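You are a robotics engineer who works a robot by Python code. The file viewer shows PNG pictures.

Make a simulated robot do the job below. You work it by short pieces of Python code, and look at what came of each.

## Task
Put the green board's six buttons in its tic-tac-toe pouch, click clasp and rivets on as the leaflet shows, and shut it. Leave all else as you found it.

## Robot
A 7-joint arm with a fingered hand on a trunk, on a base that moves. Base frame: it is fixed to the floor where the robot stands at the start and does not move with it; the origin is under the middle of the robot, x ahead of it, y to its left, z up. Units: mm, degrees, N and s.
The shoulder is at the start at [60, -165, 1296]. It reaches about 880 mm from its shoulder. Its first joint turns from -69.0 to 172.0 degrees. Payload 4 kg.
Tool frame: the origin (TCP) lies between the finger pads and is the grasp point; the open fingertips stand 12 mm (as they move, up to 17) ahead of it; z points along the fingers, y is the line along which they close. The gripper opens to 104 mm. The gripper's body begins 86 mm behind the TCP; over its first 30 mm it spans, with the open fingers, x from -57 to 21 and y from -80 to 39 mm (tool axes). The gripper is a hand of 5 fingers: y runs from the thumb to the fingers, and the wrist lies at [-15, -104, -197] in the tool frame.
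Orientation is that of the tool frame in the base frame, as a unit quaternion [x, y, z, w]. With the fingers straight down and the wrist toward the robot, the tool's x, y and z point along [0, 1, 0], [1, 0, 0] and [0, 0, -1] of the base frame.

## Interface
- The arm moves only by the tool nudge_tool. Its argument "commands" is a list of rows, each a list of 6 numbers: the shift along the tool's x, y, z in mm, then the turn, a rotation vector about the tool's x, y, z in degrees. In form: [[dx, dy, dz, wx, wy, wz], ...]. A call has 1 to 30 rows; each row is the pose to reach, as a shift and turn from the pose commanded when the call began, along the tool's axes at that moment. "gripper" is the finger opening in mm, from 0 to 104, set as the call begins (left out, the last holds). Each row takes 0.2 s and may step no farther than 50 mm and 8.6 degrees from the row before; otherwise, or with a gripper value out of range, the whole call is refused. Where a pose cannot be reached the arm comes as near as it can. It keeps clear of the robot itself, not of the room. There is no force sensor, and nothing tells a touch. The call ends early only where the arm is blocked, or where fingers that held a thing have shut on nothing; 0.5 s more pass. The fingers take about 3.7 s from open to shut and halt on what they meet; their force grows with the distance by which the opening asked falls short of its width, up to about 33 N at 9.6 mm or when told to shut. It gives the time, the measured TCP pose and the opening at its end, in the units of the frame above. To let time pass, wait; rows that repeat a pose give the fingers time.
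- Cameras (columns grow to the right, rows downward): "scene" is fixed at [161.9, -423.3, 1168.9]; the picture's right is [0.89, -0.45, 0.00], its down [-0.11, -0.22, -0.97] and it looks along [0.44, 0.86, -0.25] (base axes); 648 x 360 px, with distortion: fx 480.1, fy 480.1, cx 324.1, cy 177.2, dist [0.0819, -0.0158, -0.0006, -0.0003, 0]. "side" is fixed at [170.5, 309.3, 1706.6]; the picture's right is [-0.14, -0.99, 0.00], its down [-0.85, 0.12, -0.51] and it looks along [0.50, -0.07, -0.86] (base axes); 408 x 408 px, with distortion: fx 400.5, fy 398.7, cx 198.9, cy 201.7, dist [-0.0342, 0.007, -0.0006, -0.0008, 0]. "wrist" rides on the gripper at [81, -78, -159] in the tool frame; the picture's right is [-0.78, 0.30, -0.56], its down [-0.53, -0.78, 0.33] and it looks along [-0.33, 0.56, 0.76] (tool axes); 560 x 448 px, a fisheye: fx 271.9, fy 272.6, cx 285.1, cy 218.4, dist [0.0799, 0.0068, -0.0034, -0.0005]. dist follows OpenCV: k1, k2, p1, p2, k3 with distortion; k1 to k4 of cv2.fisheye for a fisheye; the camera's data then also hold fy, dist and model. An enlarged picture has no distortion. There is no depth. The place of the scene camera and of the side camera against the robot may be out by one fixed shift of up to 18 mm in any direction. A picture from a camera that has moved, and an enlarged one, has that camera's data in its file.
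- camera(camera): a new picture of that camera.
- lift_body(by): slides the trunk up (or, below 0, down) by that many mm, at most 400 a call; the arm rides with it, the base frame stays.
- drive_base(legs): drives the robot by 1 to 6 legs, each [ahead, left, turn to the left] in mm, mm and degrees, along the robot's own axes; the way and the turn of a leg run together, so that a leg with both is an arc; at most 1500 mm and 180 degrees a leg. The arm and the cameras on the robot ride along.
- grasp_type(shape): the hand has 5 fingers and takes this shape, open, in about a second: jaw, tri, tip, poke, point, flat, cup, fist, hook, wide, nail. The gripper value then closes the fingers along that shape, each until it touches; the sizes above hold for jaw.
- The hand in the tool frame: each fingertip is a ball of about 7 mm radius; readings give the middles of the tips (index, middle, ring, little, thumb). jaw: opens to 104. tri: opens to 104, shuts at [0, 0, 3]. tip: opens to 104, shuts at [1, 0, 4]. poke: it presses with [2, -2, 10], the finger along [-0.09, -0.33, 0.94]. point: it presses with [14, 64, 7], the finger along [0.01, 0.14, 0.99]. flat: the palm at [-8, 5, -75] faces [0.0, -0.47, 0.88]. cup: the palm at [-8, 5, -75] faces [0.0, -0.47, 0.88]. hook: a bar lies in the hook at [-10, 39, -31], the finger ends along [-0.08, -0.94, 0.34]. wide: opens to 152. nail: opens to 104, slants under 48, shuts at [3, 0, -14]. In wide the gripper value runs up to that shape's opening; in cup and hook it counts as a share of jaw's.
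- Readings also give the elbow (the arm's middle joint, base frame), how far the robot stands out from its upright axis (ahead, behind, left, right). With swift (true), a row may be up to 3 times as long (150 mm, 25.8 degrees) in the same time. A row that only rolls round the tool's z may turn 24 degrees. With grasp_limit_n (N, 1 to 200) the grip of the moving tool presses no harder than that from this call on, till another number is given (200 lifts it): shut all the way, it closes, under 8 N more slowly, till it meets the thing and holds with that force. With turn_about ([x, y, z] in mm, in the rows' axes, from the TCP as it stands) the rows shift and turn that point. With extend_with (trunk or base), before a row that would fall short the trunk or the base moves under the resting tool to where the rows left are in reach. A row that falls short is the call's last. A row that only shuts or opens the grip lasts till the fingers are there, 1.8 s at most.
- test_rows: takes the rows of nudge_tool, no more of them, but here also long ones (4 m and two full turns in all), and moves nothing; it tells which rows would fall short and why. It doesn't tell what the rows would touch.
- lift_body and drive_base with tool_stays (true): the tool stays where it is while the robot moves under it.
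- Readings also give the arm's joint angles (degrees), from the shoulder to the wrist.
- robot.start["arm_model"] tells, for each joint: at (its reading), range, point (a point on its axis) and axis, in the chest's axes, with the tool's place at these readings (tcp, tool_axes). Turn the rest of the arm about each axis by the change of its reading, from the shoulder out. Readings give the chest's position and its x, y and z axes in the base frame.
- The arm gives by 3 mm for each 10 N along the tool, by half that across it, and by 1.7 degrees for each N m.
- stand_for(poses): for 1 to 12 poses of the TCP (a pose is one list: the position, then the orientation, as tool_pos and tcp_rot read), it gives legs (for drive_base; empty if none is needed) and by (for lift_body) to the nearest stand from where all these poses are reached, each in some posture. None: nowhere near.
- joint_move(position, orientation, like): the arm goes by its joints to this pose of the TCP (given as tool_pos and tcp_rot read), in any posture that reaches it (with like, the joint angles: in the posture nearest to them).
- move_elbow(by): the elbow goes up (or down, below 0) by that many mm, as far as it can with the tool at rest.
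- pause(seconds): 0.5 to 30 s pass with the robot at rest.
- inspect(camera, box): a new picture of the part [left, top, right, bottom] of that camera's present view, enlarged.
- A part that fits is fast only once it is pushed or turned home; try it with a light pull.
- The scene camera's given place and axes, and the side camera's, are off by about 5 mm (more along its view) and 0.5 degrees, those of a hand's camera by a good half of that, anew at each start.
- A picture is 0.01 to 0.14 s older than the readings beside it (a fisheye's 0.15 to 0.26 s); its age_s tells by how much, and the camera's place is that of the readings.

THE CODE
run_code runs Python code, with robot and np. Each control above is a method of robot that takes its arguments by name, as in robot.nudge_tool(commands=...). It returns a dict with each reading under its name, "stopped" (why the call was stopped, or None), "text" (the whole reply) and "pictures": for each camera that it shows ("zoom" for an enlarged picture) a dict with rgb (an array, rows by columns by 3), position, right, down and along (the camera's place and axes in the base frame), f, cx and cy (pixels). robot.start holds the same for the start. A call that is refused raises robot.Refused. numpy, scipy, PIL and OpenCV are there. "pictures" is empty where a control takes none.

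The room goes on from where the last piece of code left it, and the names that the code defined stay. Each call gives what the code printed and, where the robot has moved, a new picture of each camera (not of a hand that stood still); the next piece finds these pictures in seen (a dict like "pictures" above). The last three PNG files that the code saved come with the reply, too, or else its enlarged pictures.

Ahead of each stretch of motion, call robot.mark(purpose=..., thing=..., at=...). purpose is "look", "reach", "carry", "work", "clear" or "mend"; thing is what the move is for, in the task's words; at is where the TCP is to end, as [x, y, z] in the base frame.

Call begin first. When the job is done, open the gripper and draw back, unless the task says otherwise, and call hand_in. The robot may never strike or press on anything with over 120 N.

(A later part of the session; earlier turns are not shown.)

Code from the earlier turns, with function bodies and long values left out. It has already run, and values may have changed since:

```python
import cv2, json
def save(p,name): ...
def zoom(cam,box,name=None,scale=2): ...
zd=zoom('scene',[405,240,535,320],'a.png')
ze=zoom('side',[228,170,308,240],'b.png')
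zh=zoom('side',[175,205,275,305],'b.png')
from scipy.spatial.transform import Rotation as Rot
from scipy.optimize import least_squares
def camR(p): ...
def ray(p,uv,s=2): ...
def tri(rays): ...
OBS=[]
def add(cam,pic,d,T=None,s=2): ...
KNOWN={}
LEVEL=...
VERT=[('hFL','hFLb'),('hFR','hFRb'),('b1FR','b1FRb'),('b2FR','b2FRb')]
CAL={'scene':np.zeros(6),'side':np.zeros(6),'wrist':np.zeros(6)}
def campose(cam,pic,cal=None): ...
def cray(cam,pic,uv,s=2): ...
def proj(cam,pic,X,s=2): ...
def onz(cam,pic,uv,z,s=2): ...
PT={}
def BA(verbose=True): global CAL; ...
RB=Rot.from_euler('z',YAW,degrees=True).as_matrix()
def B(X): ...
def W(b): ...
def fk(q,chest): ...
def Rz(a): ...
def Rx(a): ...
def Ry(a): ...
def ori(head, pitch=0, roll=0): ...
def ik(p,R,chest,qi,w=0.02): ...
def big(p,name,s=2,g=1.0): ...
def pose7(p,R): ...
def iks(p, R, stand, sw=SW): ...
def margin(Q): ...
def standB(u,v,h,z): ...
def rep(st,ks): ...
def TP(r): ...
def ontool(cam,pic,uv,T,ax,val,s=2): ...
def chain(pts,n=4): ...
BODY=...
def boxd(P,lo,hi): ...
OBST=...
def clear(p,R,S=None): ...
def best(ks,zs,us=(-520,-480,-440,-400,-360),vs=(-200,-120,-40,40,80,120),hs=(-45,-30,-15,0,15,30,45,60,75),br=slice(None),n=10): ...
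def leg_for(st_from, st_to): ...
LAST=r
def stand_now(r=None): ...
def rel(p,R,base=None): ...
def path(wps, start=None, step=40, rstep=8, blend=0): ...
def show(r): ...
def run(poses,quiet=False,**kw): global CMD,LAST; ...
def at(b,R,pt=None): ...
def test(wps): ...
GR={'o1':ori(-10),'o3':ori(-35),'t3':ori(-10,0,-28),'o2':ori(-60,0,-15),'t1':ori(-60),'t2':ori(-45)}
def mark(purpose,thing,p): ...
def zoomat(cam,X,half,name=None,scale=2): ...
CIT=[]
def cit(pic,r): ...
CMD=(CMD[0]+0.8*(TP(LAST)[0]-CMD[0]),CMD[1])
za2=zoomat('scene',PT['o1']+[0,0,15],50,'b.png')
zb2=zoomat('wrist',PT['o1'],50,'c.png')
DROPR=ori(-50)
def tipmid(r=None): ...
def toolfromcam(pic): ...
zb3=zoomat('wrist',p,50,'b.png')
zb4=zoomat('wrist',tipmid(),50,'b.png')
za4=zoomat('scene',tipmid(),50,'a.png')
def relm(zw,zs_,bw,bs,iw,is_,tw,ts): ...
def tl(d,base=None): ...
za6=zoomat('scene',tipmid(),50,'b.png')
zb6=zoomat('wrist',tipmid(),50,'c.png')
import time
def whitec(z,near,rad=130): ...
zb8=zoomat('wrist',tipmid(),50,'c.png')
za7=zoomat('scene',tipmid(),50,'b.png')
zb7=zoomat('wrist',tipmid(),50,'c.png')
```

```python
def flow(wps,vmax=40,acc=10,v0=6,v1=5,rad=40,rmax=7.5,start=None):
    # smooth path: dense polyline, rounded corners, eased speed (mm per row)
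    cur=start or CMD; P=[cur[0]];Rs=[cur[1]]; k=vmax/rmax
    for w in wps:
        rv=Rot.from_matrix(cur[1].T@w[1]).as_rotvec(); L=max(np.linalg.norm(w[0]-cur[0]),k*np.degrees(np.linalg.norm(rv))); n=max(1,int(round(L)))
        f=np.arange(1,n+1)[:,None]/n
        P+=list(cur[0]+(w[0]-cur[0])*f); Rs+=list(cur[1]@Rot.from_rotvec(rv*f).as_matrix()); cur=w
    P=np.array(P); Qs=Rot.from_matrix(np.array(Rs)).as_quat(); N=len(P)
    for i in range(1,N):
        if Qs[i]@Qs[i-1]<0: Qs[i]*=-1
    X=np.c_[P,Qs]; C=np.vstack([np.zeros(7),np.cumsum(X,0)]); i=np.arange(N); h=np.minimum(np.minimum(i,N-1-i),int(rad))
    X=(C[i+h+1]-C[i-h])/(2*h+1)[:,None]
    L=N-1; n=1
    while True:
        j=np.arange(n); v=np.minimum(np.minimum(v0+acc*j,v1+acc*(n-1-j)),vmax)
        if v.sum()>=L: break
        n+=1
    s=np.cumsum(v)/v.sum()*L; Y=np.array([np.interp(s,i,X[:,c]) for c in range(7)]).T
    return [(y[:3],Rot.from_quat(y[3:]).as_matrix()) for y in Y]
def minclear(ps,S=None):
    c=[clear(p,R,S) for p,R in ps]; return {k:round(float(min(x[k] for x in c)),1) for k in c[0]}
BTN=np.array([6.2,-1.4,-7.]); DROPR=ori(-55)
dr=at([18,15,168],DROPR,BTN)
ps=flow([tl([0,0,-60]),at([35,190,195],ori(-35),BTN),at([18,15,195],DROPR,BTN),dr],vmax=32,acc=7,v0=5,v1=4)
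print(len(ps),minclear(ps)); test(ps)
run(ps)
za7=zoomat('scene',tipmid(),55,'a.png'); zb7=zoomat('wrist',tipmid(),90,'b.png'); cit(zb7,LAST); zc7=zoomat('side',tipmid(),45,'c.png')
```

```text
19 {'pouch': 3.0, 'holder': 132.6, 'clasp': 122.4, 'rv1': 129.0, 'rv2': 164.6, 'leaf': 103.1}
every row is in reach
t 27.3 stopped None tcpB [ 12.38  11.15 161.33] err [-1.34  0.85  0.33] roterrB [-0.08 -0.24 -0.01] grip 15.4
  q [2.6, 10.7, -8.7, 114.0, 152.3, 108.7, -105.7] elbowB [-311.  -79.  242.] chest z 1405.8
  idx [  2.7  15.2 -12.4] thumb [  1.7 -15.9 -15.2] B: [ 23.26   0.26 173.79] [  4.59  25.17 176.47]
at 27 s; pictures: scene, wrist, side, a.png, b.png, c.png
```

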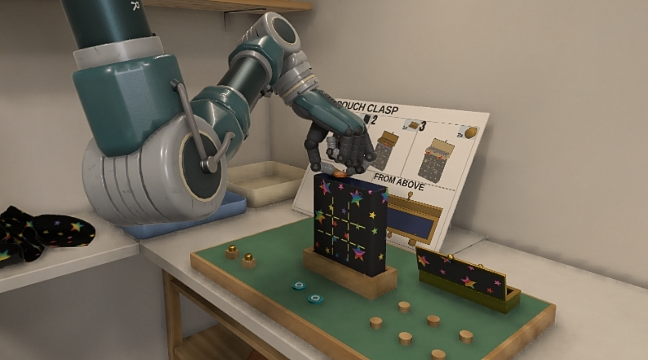

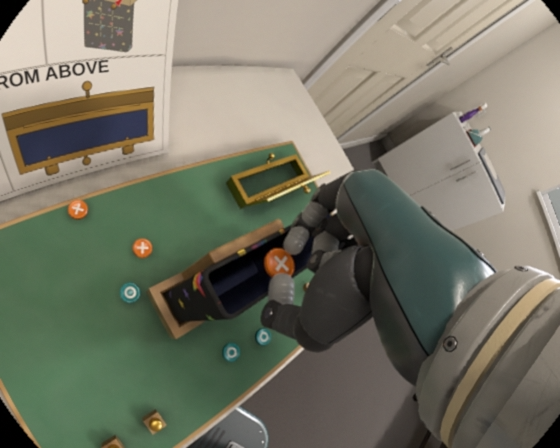

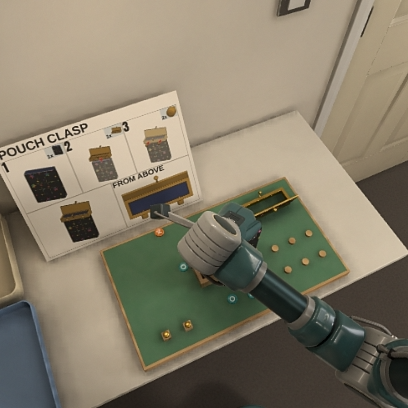

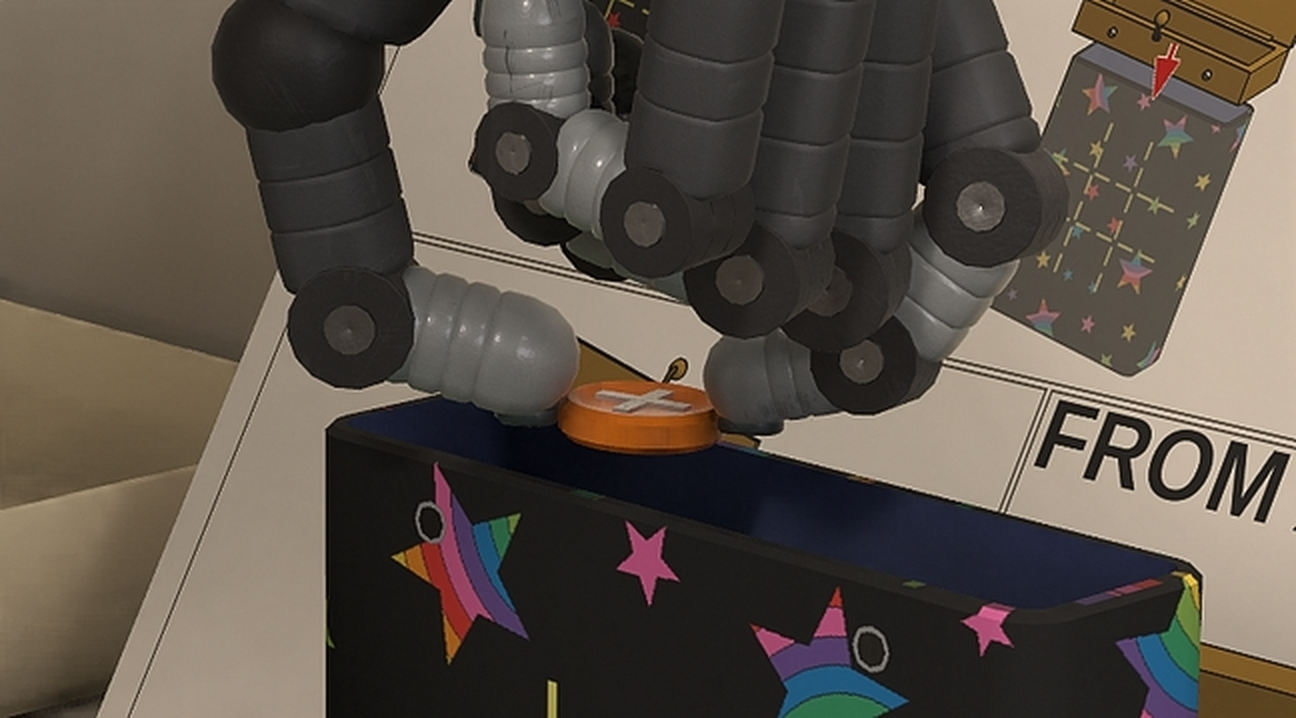

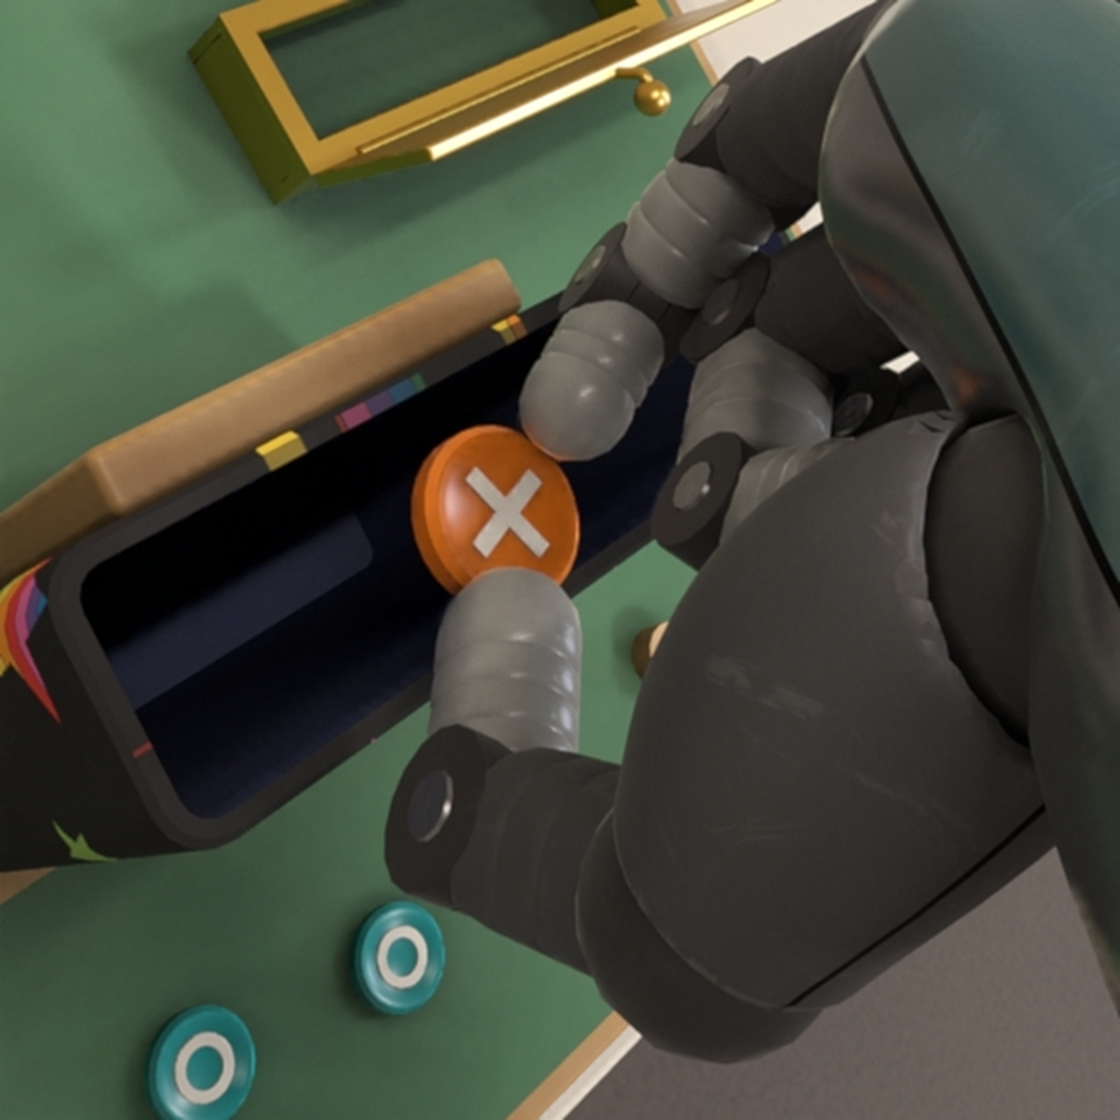

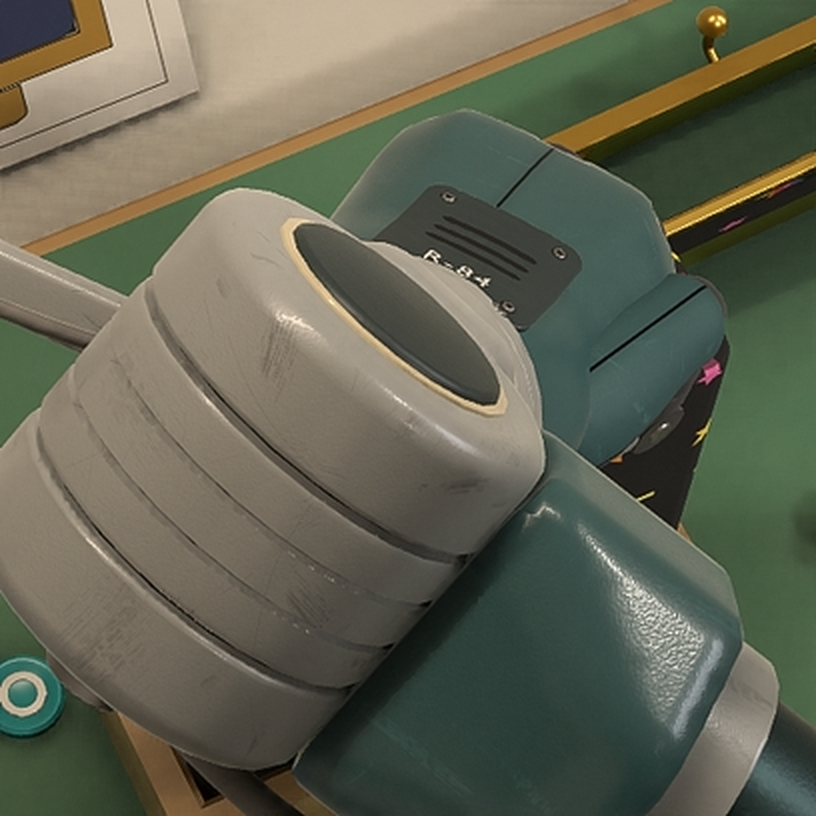

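```python
x,e=tri([cray('wrist',zb7,(509,513)),cray('scene',za7,(644,401))]); print(B(x),e)
add('wrist',zb7,dict(t1=(205,1068),t2=(402,956),lidball=(652,97)))
for n in ('t3','o2','o3'):
    z=zoomat('wrist',PT[n],45); c=whitec(z,proj('wrist',z,PT[n])[0]); print(n,c,proj('wrist',z,PT[n])); add('wrist',z,{n:tuple(c[0])})
zcl=zoomat('wrist',W([118,-150,20]),62,'a.png')
assert abs(B(x)[0]-18)<2.5
mark('clear','button',CMD[0])
run([tl([0,0,1.5]),tl([0,0,1.5]),tl([0,0,1.5])],gripper=32)
zb8=zoomat('wrist',W([18,15,100]),70,'b.png')
BA(False); print({n:B(PT[n]) for n in GR},PT['eL'],PT['gFL'])
```

```text
[ 16.5   14.56 169.09] [1.3, 1.3]
t3 (array([633.13, 484.62]), np.int64(30798)) [[626.47 511.  ]]
o2 (array([622.22, 506.12]), np.int64(7220)) [[616.17 534.24]]
o3 (array([636.73, 543.86]), np.int64(6204)) [[633.61 571.21]]
t 28.4 stopped None tcpB [ 13.14  12.28 160.13] err [-0.59  1.98  0.63] roterrB [-0.08 -0.24 -0.01] grip 30.5
  q [2.5, 10.6, -8.8, 113.9, 152.2, 108.7, -105.7] elbowB [-311.  -77.  245.] chest z 1405.8
  idx [  1.7  23.3 -12.9] thumb [  1.6 -24.1 -14.9] B: [ 27.84  -5.82 173.11] [  0.56  32.96 174.94]
{'scene': array([ -2.4 , -10.09,   0.68,  -0.05,  -0.46,  -0.37]), 'side': array([-2.82,  0.68, -8.32,  0.36, -0.06, -0.13]), 'wrist': array([ 3.83,  1.98, -0.82,  0.25,  0.09,  0.12])} shift [-2.48  3.26  7.83] cost 37.06316481390274 sd wrist [0.95 0.67 0.98 0.07 0.07 0.04]
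{'o1': array([ 49.45, 236.42,   4.69]), 'o3': array([161.77, 110.9 ,   4.42]), 't3': array([53.3 , 93.32,  4.52]), 'o2': array([93.11, 59.67,  4.54]), 't1': array([-62.72,  24.18,   4.54]), 't2': array([-71.14, -22.63,   4.5 ])} [481.73 233.47 980.1 ] [310.05 403.78 829.62]
at 28 s; pictures: scene, wrist, side, a.png, b.png
```

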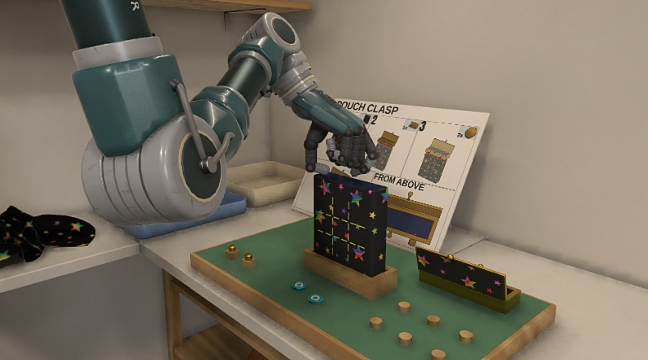

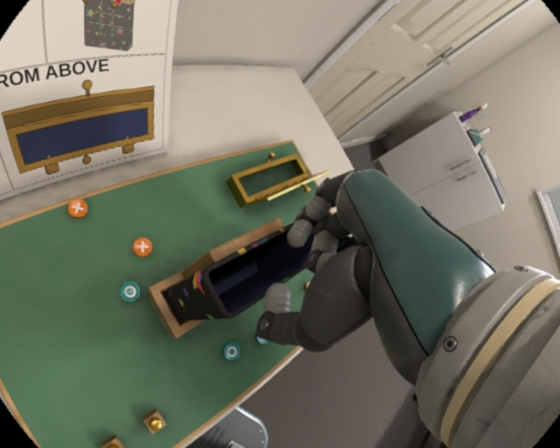

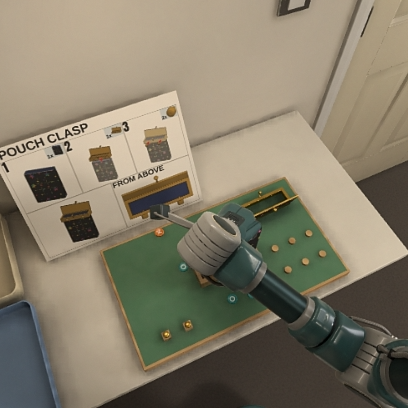

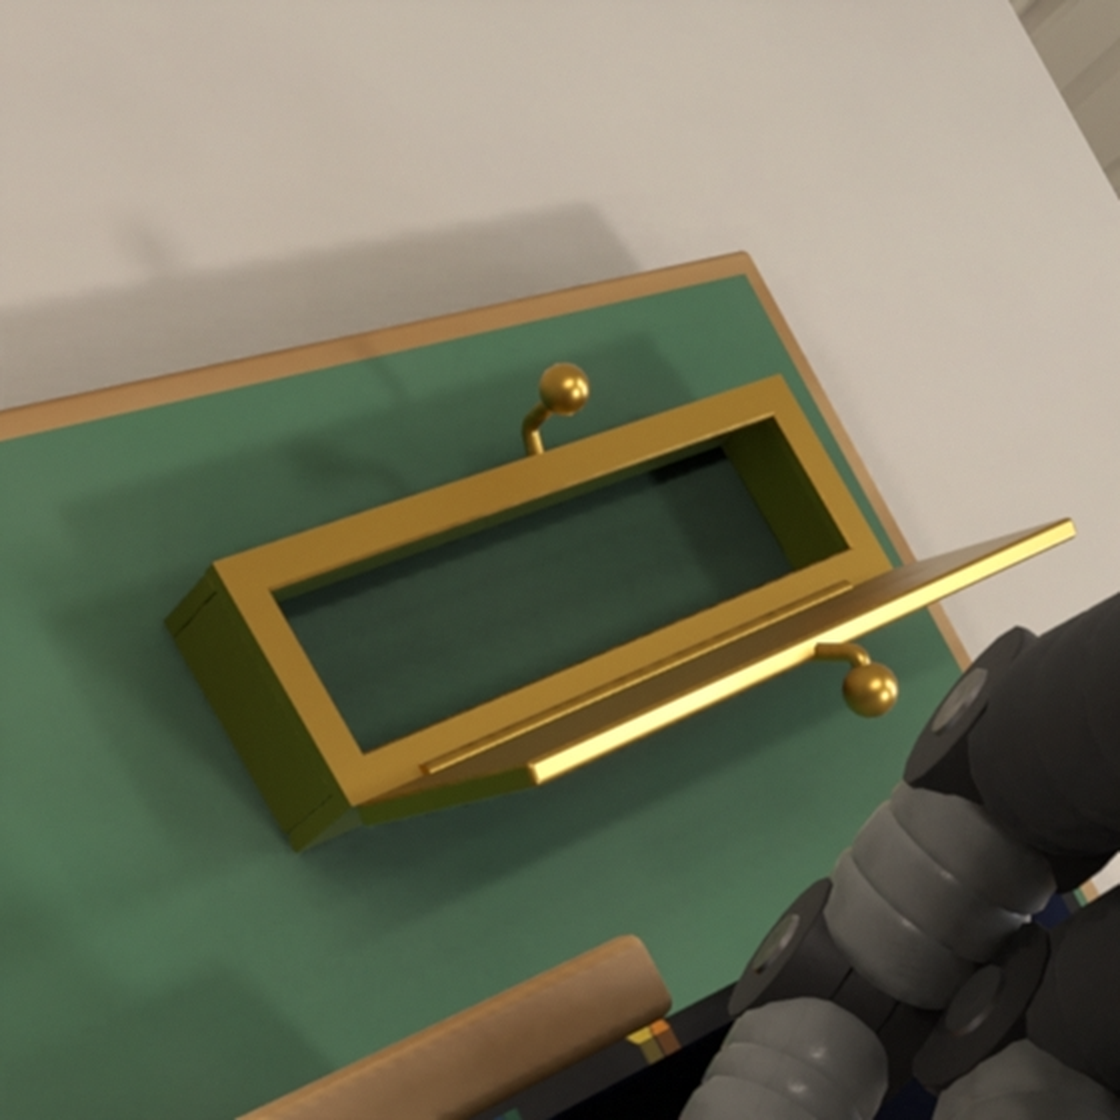

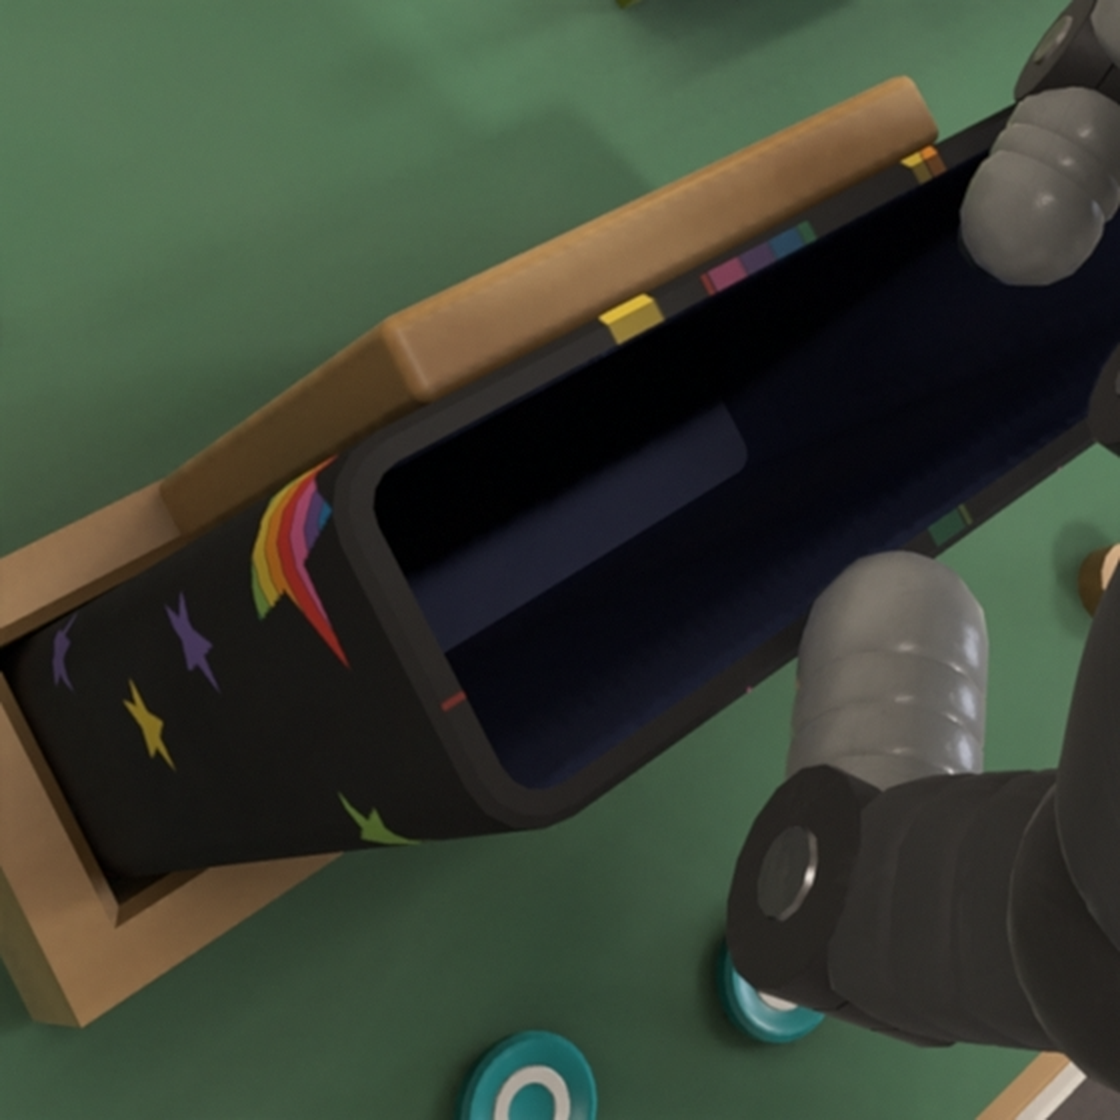

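```python
OBST['rest']=([36,-52,0],[47,52,135])
TOOLPT={} # name -> (wrist pic, tool xyz, sigma)
def addtip(name,zw,zs_,a,c,xyz,sig=0.9):
    add('wrist',zw,{name:a}); add('scene',zs_,{name:c})
    if xyz is not None: TOOLPT[name]=(zw,np.array(xyz,float),sig)
addtip('i2',zb2,za2,(588,312),(714,417),[2.7,15.3,-14.4]);addtip('th2',zb2,za2,(440,770),(527,442),[3.6,-16.4,-15.3]);addtip('bt2',zb2,za2,(522,551),(627,452),None);LEVEL[0].append('bt2')
addtip('i4',zb4,za4,(640,232),(764,342),[2,23.3,-13.7]);addtip('th4',zb4,za4,(432,885),(500,378),[2.5,-24.1,-14.7]);addtip('bt4',zb4,za4,(407,548),(639,430),None);add('wrist',zb3,dict(bt4=(620,548)))
addtip('i6',zb6,za6,(606,312),(731,354),[3,16.1,-15.6]);addtip('th6',zb6,za6,(457,797),(542,381),[2,-16.7,-16.3])
addtip('i7',zb7,za7,(577,403),(751,381),[3,15.2,-13.1]);addtip('th7',zb7,za7,(508,640),(524,353),[2,-15.9,-15.2]);addtip('bt7',zb7,za7,(509,513),(644,401),None)
add('wrist',zcl,dict(frball=(564,388),lidball=(870,688),cFR=(780,374),gBR=(745,274),cFL=(215,563),cIR=(775,416),cIL=(271,591)));add('side',ze,dict(cFL=(70,443),cIR=(540,258),cIL=(110,453)));add('scene',zd,dict(cIR=(1035,446)));LEVEL.append(['cFR','cFL','cIR','cIL'])
add('wrist',zb7,dict(rimy=(283,453),rimr=(143,749),rimo=(512,331)));add('side',zh,dict(rimy=(301,239),rimr=(224,355),rimo=(441,179)));add('scene',za7,dict(eL=(430,521),eR=(871,649),pink=(648,560)))
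DP={}
def skey(pic): return tuple(np.round(pic['position'],1))
def campose(cam,pic,cal=None):
    c=CAL[cam].copy(); R=camR(pic); o=np.array(pic['position'],float)
    if cam=='wrist': c=c+DP.get(skey(pic),0)
    return o+R@c[:3], R@Rot.from_rotvec(np.radians(c[3:])).as_matrix()
def toolfromcam(pic):
    m=np.mean(CIT,0); dp=DP.get(skey(pic),np.zeros(6)); Rc=camR(pic); o=pic['position']+Rc@dp[:3]; Rc=Rc@Rot.from_rotvec(np.radians(dp[3:])).as_matrix()
    R=Rc@Rot.from_rotvec(m[3:]).as_matrix().T; return o-R@m[:3],R
def BA(verbose=False):
    names=sorted(set(o[3] for o in OBS))
    for n in names:
        if n not in PT:
            rs=[cray(o[0],o[1],o[4],o[5]) for o in OBS if o[3]==n]
            PT[n]=(tri(rs)[0] if len(rs)>1 else rs[0][0]+rs[0][1]*(830-rs[0][0][2])/rs[0][1][2])
    idx={n:i for i,n in enumerate(names)}; cams=['scene','side','wrist']
    stops=sorted(set(skey(o[1]) for o in OBS if o[0]=='wrist')); ns=len(stops)
    si=np.array([stops.index(skey(o[1])) if o[0]=='wrist' else ns for o in OBS])
    O=np.array([o[1]['position'] for o in OBS],float); RR=np.array([camR(o[1]) for o in OBS]); ci=np.array([cams.index(o[0]) for o in OBS]); pi=np.array([idx[o[3]] for o in OBS])
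    D=np.array([camR(o[1]).T@ray(o[1],o[4],o[5])[1] for o in OBS]); m=np.mean(CIT,0); Rm=Rot.from_rotvec(m[3:]).as_matrix()
    TPs=[(idx[n],stops.index(skey(z)),np.array(z['position']),camR(z),Rm.T@(xyz-m[:3]),s) for n,(z,xyz,s) in TOOLPT.items()]
    RK=[camR(robot.start['pictures'][c]) for c in cams[:2]]; k0=21+6*ns
    def f(x,full=False):
        C=x[:18].reshape(3,6); sh=x[18:21]; S=np.vstack([x[21:k0].reshape(-1,6),np.zeros(6)]); P=x[k0:].reshape(-1,3)
        c=C[ci]+S[si]; o=O+np.einsum('nij,nj->ni',RR,c[:,:3]); d=np.einsum('nij,nj->ni',RR,Rot.from_rotvec(np.radians(c[:,3:])).apply(D))
        e=np.cross(P[pi]-o,d)
        if full: return e
        r=[(e/0.3).ravel(),(S[:-1]/[.8,.8,.8,.13,.13,.13]).ravel()]
        for k in (0,1): r.append((C[k,:3]-RK[k].T@sh)/np.array([3,3,5])); r.append(C[k,3:]/0.35)
        r.append(sh/9); r.append(C[2,:3]/np.array([1.7,1.7,3])); r.append(C[2,3:]/0.2)
        for n,(X,s) in KNOWN.items(): r.append((P[idx[n]]-X)/s)
        for i,k,o_,R_,q,s in TPs: r.append((P[i]-(o_+R_@(S[k,:3]+q+np.cross(np.radians(S[k,3:]),q))))/s)
        for L in LEVEL:
            z=np.array([P[idx[n],2] for n in L if n in idx]); r.append((z-z.mean())/0.25)
        for a,b in VERT: r.append((P[idx[a],:2]-P[idx[b],:2])/0.4)
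        return np.concatenate(r)
    x0=np.concatenate([CAL[c] for c in cams]+[np.zeros(3)]+[DP.get(s,np.zeros(6)) for s in stops]+[PT[n] for n in names])
    s=least_squares(f,x0,loss='soft_l1',f_scale=2,max_nfev=25)
    for k,c in enumerate(cams): CAL[c]=s.x[6*k:6*k+6]
    for k,c in enumerate(stops): DP[c]=s.x[21+6*k:27+6*k]
    P=s.x[k0:].reshape(-1,3); e=np.linalg.norm(f(s.x,True),axis=1)
    for n in names: PT[n]=P[idx[n]]
    print(CAL,'cost',s.cost,'origin',W([0,0,0]),'yaw',np.degrees(np.arctan2(*(PT['gFR']-PT['gFL'])[:2]*[1,-1])),'bad',[(o[3],o[0],round(x,1)) for o,x in zip(OBS,e) if x>0.8])
    if verbose:
        for c in stops: print(c,DP[c])
BA(True); print({n:B(PT[n]) for n in list(GR)+['rimy','rimr','rimo','eL','eR','cFR','cFL','cIR','cIL','frball','lidball']})
relm(zb2,za2,(522,551),(627,452),(588,312),(714,417),(440,770),(527,442))
relm(zb6,za6,(500,530),(638,376),(606,312),(731,354),(457,797),(542,381))
relm(zb7,za7,(509,513),(644,401),(577,403),(751,381),(508,640),(524,353))
for uv in [(385,322),(905,77)]:
    o,d=cray('wrist',zb8,uv); ob=B(o);db=d@RB; print('rest top back',ob+db*(46.8-ob[0])/db[0])
print(B(onz('wrist',zb8,(162,482),PT['hFL'][2])))
```

```text
{'scene': array([-3.69, -9.57,  1.89, -0.  , -0.34, -0.34]), 'side': array([-5.61, -0.01, -8.82,  0.38, -0.01,  0.01]), 'wrist': array([ 1.56, -0.59, -0.87,  0.18,  0.13,  0.19])} cost 59.32547913331436 origin [494.65 197.25 828.74] yaw 16.665836653636745 bad []
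(np.float64(185.6), np.float64(249.0), np.float64(1119.9)) [ 0.11  0.53 -0.27  0.01  0.    0.08]
(np.float64(381.9), np.float64(603.5), np.float64(961.6)) [ 0.31  0.48 -0.11 -0.05  0.02 -0.01]
(np.float64(384.3), np.float64(602.6), np.float64(950.2)) [-0.12  0.2   0.41 -0.02 -0.02 -0.  ]
(np.float64(391.4), np.float64(513.9), np.float64(1010.2)) [ 0.21 -0.58  0.25  0.04  0.03  0.01]
(np.float64(392.4), np.float64(517.4), np.float64(1001.9)) [-0.26 -0.72 -0.11  0.06 -0.03  0.03]
(np.float64(392.7), np.float64(518.4), np.float64(978.5)) [ 0.51 -0.17 -0.16  0.    0.03 -0.01]
(np.float64(491.8), np.float64(325.0), np.float64(1148.0)) [-0.48  0.89 -0.22 -0.04  0.01 -0.02]
{'o1': array([ 50.21, 236.98,   4.81]), 'o3': array([162.39, 110.8 ,   4.41]), 't3': array([53.72, 93.44,  4.51]), 'o2': array([93.5 , 59.65,  4.54]), 't1': array([-62.68,  24.47,   4.49]), 't2': array([-71.22, -22.41,   4.42]), 'rimy': array([ 34.77,  32.89, 158.84]), 'rimr': array([ 14.19,  63.7 , 159.11]), 'rimo': array([ 35.01,  -6.39, 158.96]), 'eL': array([  0.04,  40.03, 150.77]), 'eR': array([ -0.04, -40.03, 150.76]), 'cFR': array([ 141.99, -223.92,   20.51]), 'cFL': array([136.05, -84.02,  20.45]), 'cIR': array([ 134.26, -216.9 ,   20.29]), 'cIL': array([129.28, -91.39,  20.41]), 'frball': array([ 145.49, -158.65,   32.21]), 'lidball': array([  70.47, -151.58,   68.09])}
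btn [ 48.47 238.77   4.28] [0.1, 0.1] [  0.86  -1.06 -12.03]
idx [ 64.26 236.84   6.72] [0.2, 0.2] [  3.03  14.71 -14.43]
thumb [ 33.49 245.14   7.69] [0.4, 0.4] [  3.17 -17.16 -15.49]
btn-mid [-2.25  0.16  2.93] span 31.886768461804344
btn [ 66.59 325.05 -23.5 ] [0.0, 0.0] [  4.03   0.13 -13.54]
idx [ 81.98 319.61 -21.8 ] [0.2, 0.2] [  2.72  16.41 -15.18]
thumb [ 49.36 328.02 -20.92] [0.2, 0.2] [  2.48 -17.27 -16.19]
btn-mid [1.43 0.56 2.15] span 33.6927111310188
btn [ 15.65  15.51 169.22] [0.0, 0.0] [ 4.26  0.42 -8.79]
idx [ 22.72   2.16 173.46] [0.6, 0.6] [  2.42  15.42 -13.01]
thumb [  4.78  27.62 175.18] [0.4, 0.4] [  2.3  -15.73 -14.78]
btn-mid [1.9  0.58 5.1 ] span 31.202139189423114
rest top back [ 46.8   40.29 126.37]
rest top back [ 46.8  -36.07 126.79]
[47.27 38.62 30.29]
at 28 s; pictures: none, as the robot has not moved
```

```python
OBST['rest']=([36,-39,0],[47.5,39,127])
T4=toolfromcam(zb4)
for n,uv,x in [('idxPIP',(928,168),1),('thumbIP',(397,397),-6),('thumbMCP',(373,180),0),('litPIP',(826,268),-52)]: print(n,ontool('scene',za4,uv,T4,0,x))
T7=toolfromcam(zb7)
for n,uv,x in [('idxPIP',(980,207),1),('idxDIP',(863,362),-2),('midPIP',(830,290),-17),('ringPIP',(740,279),-36)]: print(n,ontool('scene',za7,uv,T7,0,x))
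NAIL=np.concatenate([BODY,chain([[12,28,-74,10],[9,53,-41,9.5],[5,40,-18,8.5],[2,23,-14,7]]),chain([[0,-35,-90,17],[0,-47,-52,13],[1,-45,-17,11],[2,-24,-15,8]]),chain([[-8,31,-72,9],[-9,30,-29,9.5],[-9,6,-30,9],[-9,-3,-45,8]]),chain([[-29,27,-75,9],[-28,26,-33,9.5],[-26,2,-36,9],[-25,-8,-52,8]]),chain([[-48,20,-78,9],[-45,17,-43,9],[-40,0,-43,9],[-36,-9,-58,8]])])
TIPM=np.array([3.2,-0.5,-14.7])
for n in ['t1','t2','t3','o2','o3']:
    print(n)
    for roll in (0,-10,-20,-30,-40):
        row=[]; hs=range(-120,61,10)
        for h in hs:
            R=ori(h,0,roll); p=W([*B(PT[n])[:2],1.5])-R@(TIPM+[0,0,7]); c=clear(p,R); k=min(c,key=c.get); row.append('%d:%d%s'%(h,c[k],k[0]))
        print(' ',roll,' '.join(row))
```

```text
idxPIP [  1.    52.65 -39.95]
thumbIP [ -6.   -43.33 -18.14]
thumbMCP [  0.   -43.68 -53.24]
litPIP [-52.    13.24 -44.82]
idxPIP [  1.    44.39 -37.62]
idxDIP [ -2.    30.14 -17.14]
midPIP [-17.    27.79 -29.93]
ringPIP [-36.    19.31 -35.16]
t1
  0 -120:-22p -110:-14p -100:1p -90:16p -80:28h -70:19h -60:11h -50:4h -40:0h -30:-4h -20:-5h -10:-6h 0:-6h 10:-5h 20:-3h 30:0h 40:1h 50:-1h 60:-2h
  -10 -120:-21p -110:-9p -100:2p -90:17p -80:22h -70:13h -60:6h -50:0h -40:-4h -30:-6h -20:-6h -10:-6h 0:-6h 10:-6h 20:-2h 30:2h 40:5h 50:5h 60:6h
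  -20 -120:-37p -110:-24p -100:-11p -90:1p -80:13p -70:8h -60:1h -50:-4h -40:-8h -30:-9h -20:-9h -10:-9h 0:-9h 10:-6h 20:-1h 30:4h 40:10h 50:10h 60:12h
  -30 -120:-50p -110:-39p -100:-27p -90:-14p -80:-2p -70:2h -60:-2h -50:-8h -40:-12h -30:-12h -20:-12h -10:-12h 0:-10h 10:-6h 20:0h 30:7h 40:14h 50:16h 60:18h
  -40 -120:-50p -110:-48p -100:-35p -90:-23p -80:-11p -70:-4h -60:-8h -50:-11h -40:-14h -30:-16h -20:-16h -10:-14h 0:-10h 10:-5h 20:1h 30:9h 40:17h 50:21h 60:24h
t2
  0 -120:-22p -110:-24p -100:-24p -90:-24p -80:-14p -70:4p -60:19h -50:12h -40:7h -30:2h -20:0h -10:-1h 0:0h 10:0h 20:3h 30:8h 40:8h 50:5h 60:3h
  -10 -120:-29p -110:-29p -100:-29p -90:-28p -80:-14p -70:1p -60:14h -50:8h -40:3h -30:0h -20:-2h -10:-2h 0:-1h 10:1h 20:5h 30:10h 40:14h 50:13h 60:12h
  -20 -120:-45p -110:-40p -100:-32p -90:-26p -80:-12p -70:4p -60:9h -50:4h -40:0h -30:-3h -20:-4h -10:-4h 0:-2h 10:1h 20:6h 30:13h 40:18h 50:19h 60:20h
  -30 -120:-59p -110:-54p -100:-54p -90:-44p -80:-27p -70:-7p -60:5h -50:0h -40:-3h -30:-5h -20:-6h -10:-5h 0:-2h 10:2h 20:8h 30:15h 40:22h 50:24h 60:26h
  -40 -120:-53p -110:-54p -100:-56p -90:-53p -80:-39p -70:-20p -60:-1p -50:-3h -40:-6h -30:-7h -20:-7h -10:-5h 0:-2h 10:3h 20:9h 30:17h 40:26h 50:29h 60:32h
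t3
  0 -120:-20h -110:-17h -100:-17h -90:-14h -80:-16p -70:-19p -60:-26p -50:-22p -40:-19p -30:-20p -20:-23p -10:-25p 0:-30p 10:-35p 20:-44p 30:-51p 40:-55p 50:-51p 60:-45p
  -10 -120:-18h -110:-15h -100:-15h -90:-11p -80:-12p -70:-15p -60:-17p -50:-14p -40:-11p -30:-11p -20:-8p -10:-12p 0:-13p 10:-17p 20:-25p 30:-35p 40:-41p 50:-48p 60:-55p
  -20 -120:-17h -110:-14h -100:-11h -90:-8p -80:-7p -70:-9p -60:-11p -50:-7p -40:-5p -30:-4p -20:0p -10:0h 0:2p 10:0h 20:-8h 30:-15h 40:-23p 50:-34p 60:-40p
  -30 -120:-16h -110:-12h -100:-7h -90:-6p -80:-2p -70:-6p -60:-3p -50:0p -40:2p -30:3h -20:3h -10:4h 0:6h 10:0h 20:-6h 30:-14h 40:-20h 50:-21h 60:-22p
  -40 -120:-14h -110:-8h -100:-3h -90:0p -80:1p -70:3p -60:5h -50:6h -40:8h -30:9h -20:9h -10:9h 0:10h 10:2h 20:-5h 30:-12h 40:-19h 50:-22h 60:-22h
o2
  0 -120:-7p -110:-7p -100:-6p -90:-10r -80:-10r -70:-8r -60:-9p -50:-14p -40:-20p -30:-30p -20:-40p -10:-52p 0:-50p 10:-50p 20:-48p 30:-41p 40:-39p 50:-29p 60:-22p
  -10 -120:1h -110:3h -100:-2r -90:-3r -80:0r -70:3r -60:5r -50:1p -40:-1p -30:-9p -20:-18p -10:-28p 0:-40p 10:-50p 20:-49p 30:-49p 40:-46p 50:-40p 60:-37p
  -20 -120:7h -110:7r -100:4r -90:4r -80:7r -70:11r -60:13r -50:15h -40:7h -30:0h -20:-5h -10:-8h 0:-17p 10:-29p 20:-44p 30:-53p 40:-54p 50:-53p 60:-51p
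  -30 -120:-6l -110:-4l -100:1l -90:12l -80:16r -70:19r -60:21r -50:16h -40:8h -30:1h -20:-5h -10:-8h 0:-11h 10:-11h 20:-18p 30:-34p 40:-46p 50:-53p 60:-54p
  -40 -120:-24l -110:-24l -100:-24l -90:-13l -80:0l -70:19l -60:25h -50:18h -40:10h -30:2h -20:-4h -10:-7h 0:-10h 10:-14h 20:-14h 30:-14h 40:-29p 50:-42p 60:-45p
o3
  0 -120:16l -110:22l -100:31l -90:42l -80:46l -70:40l -60:35l -50:30l -40:26l -30:22l -20:18p -10:3p 0:-8p 10:-12p 20:-8p 30:0p 40:11p 50:11p 60:-3p
  -10 -120:-11l -110:-7l -100:0l -90:11l -80:25l -70:38l -60:32l -50:26l -40:22l -30:18l -20:17l -10:16l 0:16p 10:1p 20:-9p 30:-11p 40:-6p 50:2p 60:0p
  -20 -120:-24l -110:-24l -100:-24l -90:-18l -80:-4l -70:12l -60:27l -50:21l -40:17l -30:15l -20:14l -10:14l 0:16l 10:19l 20:6p 30:-10p 40:-21p 50:-20p 60:-12p
  -30 -120:-24l -110:-24l -100:-24l -90:-24l -80:-24l -70:-15l -60:5l -50:17l -40:13l -30:11l -20:11l -10:12l 0:14l 10:18l 20:22l 30:8p 40:-13p 50:-33p 60:-39p
  -40 -120:-45l -110:-37l -100:-26l -90:-24l -80:-24l -70:-24l -60:-18l -50:5l -40:9l -30:7l -20:7l -10:9l 0:12l 10:17l 20:22l 30:25l 40:5p 50:-20p 60:-45p
at 28 s; pictures: none, as the robot has not moved
```

```python
GR.update({'t1':ori(-68),'t2':ori(-55),'o3':ori(-45),'o2':ori(-60,0,-15),'t3':ori(-5,0,-30)})
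def btn_in_tool(n,name='b.png'):
    z=zoomat('wrist',tipmid(),50,name); cit(z,LAST); Tc=toolfromcam(z); c=whitec(z,proj('wrist',z,PT[n])[0])
    dz=np.mean([CMD[0][2],TP(LAST)[0][2],Tc[0][2]])-Tc[0][2]
    x=onz('wrist',z,c[0],PT[n][2]-dz); bt=Tc[1].T@(x-Tc[0]); print(n,'px',c,'in tool',bt,'expected',CMD[1].T@(PT[n]-CMD[0])); return bt,z
n='t1'; b=B(PT[n]); tg=at([b[0],b[1],17],GR[n])
ps=flow([tl([0,0,-14]),at([b[0]-18,b[1],190],ori(-58)),at([b[0]-10,b[1],70],GR[n]),tg],vmax=40,acc=12,v0=8,v1=6,rad=22)
print(len(ps),minclear(ps[1:])); test(ps)
mark('reach','button',tg[0]); run(ps)
bt,zw=btn_in_tool(n); zs_=zoomat('scene',tipmid(),50,'a.png')
```

```text
11 {'pouch': 19.1, 'holder': 20.3, 'clasp': 109.1, 'rv1': 103.1, 'rv2': 53.3, 'rest': 55.0, 'leaf': 239.3}
every row is in reach
t 31.0 stopped None tcpB [-67.56  24.15   1.86] err [-2.1   1.34 -0.44] roterrB [-0.13  0.22  0.19] grip 31.6
  q [-8.6, 2.2, -10.4, 95.6, 144.1, 93.2, -80.7] elbowB [-392.  -49.  239.] chest z 1406.0
  idx [  1.7  23.3 -12.9] thumb [  1.6 -24.1 -14.9] B: [-57.14   3.25  14.77] [-75.12  47.11  16.74]
t1 px (array([375.49, 528.83]), np.int64(31727)) in tool [ 7.58 -1.41 -2.33] expected [ 3.2  -0.5  -2.19]
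at 31 s; pictures: scene, wrist, side, b.png, a.png
```

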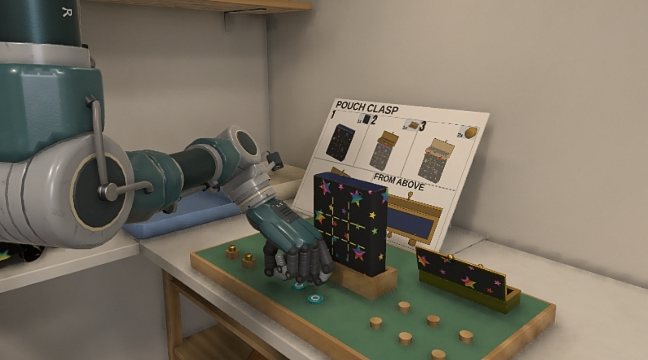

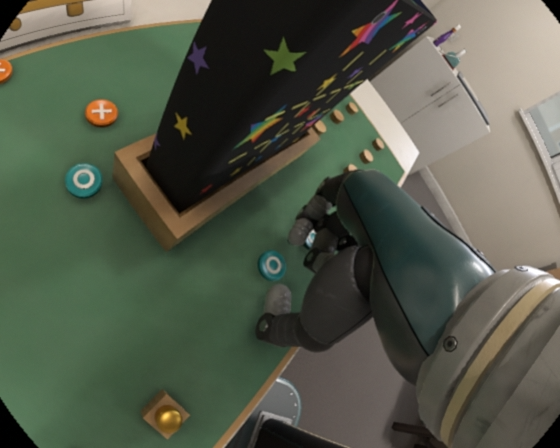

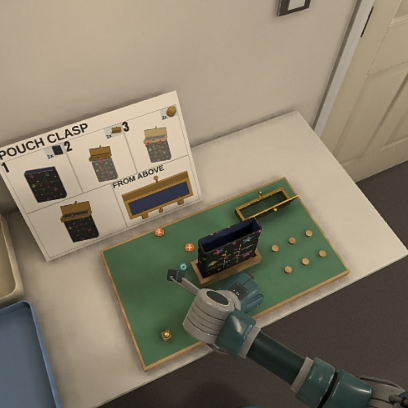

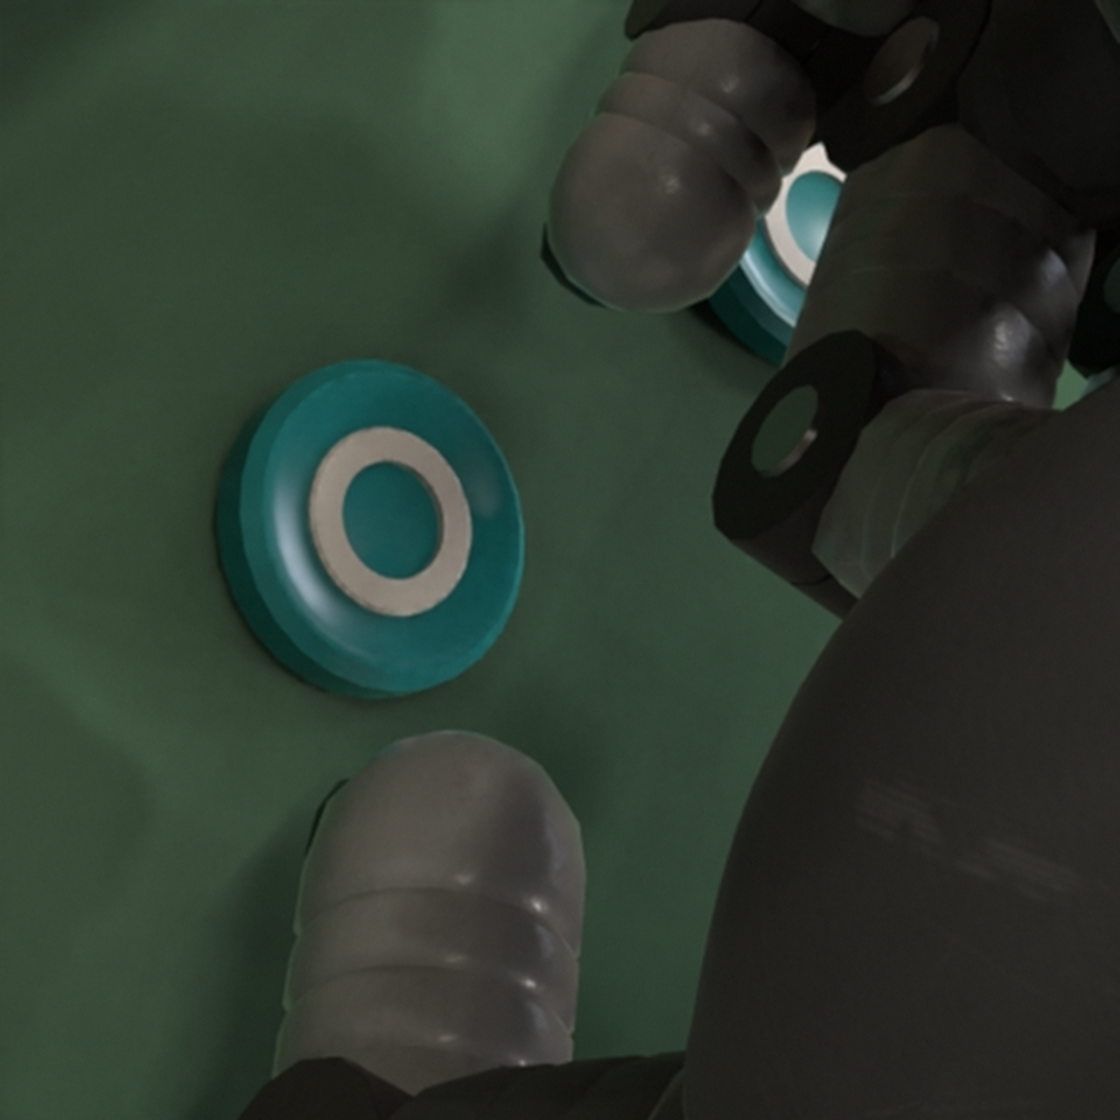

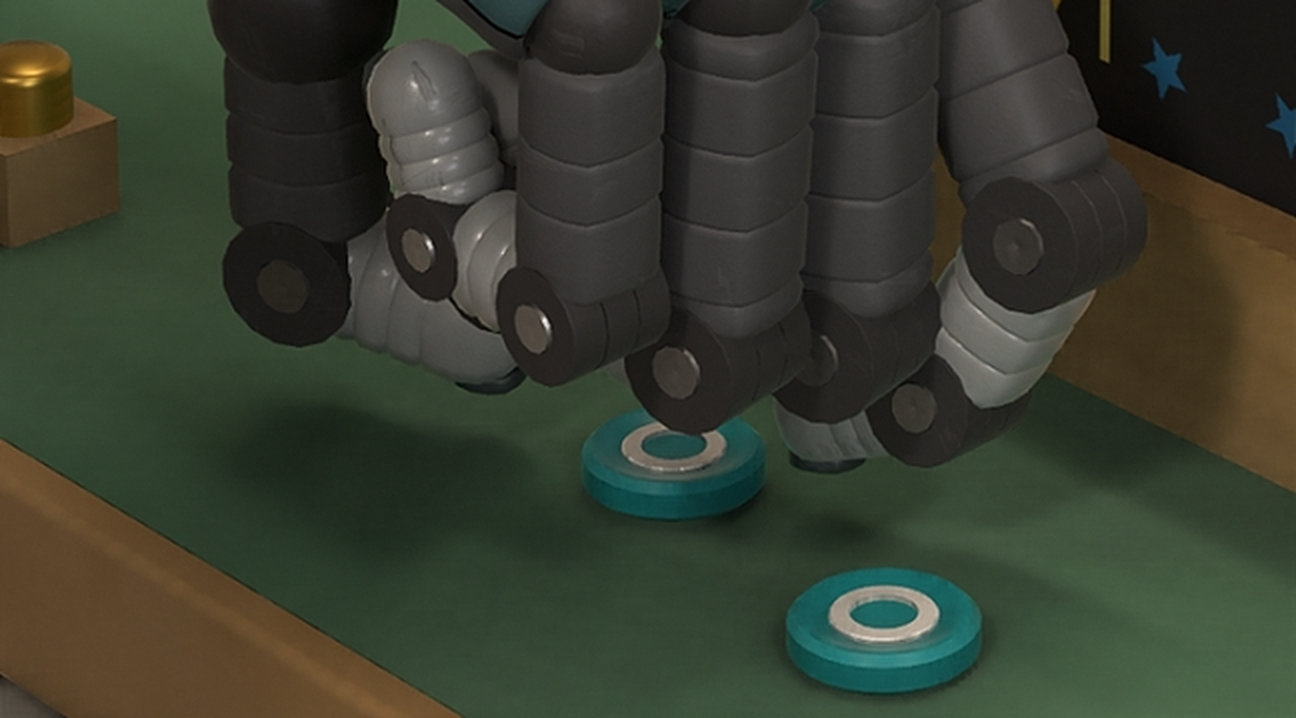

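```python
relm(zw,zs_,(392,520),(673,446),(653,212),(823,412),(444,868),(487,332))
Tc=toolfromcam(zw); xb=tri([cray('wrist',zw,(392,520)),cray('scene',zs_,(673,446))])[0]; xi=tri([cray('wrist',zw,(653,212)),cray('scene',zs_,(823,412))])[0]
bt=ontool('wrist',zw,(392,520),Tc,2,-14.3+xi[2]-xb[2]); print(bt)
def descend(bt,h=6.3):
    c=np.array([bt[0]-3.3,bt[1]+0.8,bt[2]+4.5+14.7-h]); print('corr',c)
    run([tl(c*[.8,.8,.4]),tl(c*[1,1,.72]),tl(c)])
descend(bt)
zw=zoomat('wrist',tipmid(),50,'a.png')
run([CMD],gripper=0,grasp_limit_n=5)
zs_=zoomat('scene',tipmid(),50,'b.png'); zw2=zoomat('wrist',tipmid(),50,'c.png'); cit(zw2,LAST)
```

```text
btn [-60.94  26.13   3.01] [0.4, 0.4] [ 5.73  0.23 -0.61]
idx [-56.84   2.95  14.88] [0.9, 0.9] [  0.7   23.24 -12.46]
thumb [-74.06  45.51  15.15] [0.0, 0.0] [  0.84 -22.67 -12.72]
btn-mid [ 4.96 -0.05 11.98] span 45.911313290008486
[ 6.75 -0.33 -2.43]
corr [ 3.45  0.47 10.47]
t 32.1 stopped None tcpB [-63.1   23.35  -6.84] err [-1.01 -0.32  1.33] roterrB [-0.12  0.11  0.19] grip 31.7
  q [-7.9, 2.1, -10.3, 93.2, 144.0, 91.5, -79.8] elbowB [-388.  -50.  236.] chest z 1405.0
  idx [  2.1  23.  -14.1] thumb [  1.6 -24.1 -14.9] B: [-52.45   2.87   7.29] [-70.7   46.3    8.03]
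t 33.7 stopped None tcpB [-63.24  23.6   -6.84] err [-1.15 -0.07  1.33] roterrB [-0.01  0.11  0.19] grip 17.1
  q [-7.9, 2.1, -10.3, 93.2, 144.1, 91.6, -79.8] elbowB [-388.  -50.  236.] chest z 1404.9
  idx [  2.6  15.4 -14.1] thumb [  2.9 -16.9 -15.4] B: [-54.99  10.32   7.25] [-66.91  40.34   8.57]
at 34 s; pictures: scene, wrist, side, a.png, b.png, c.png
```

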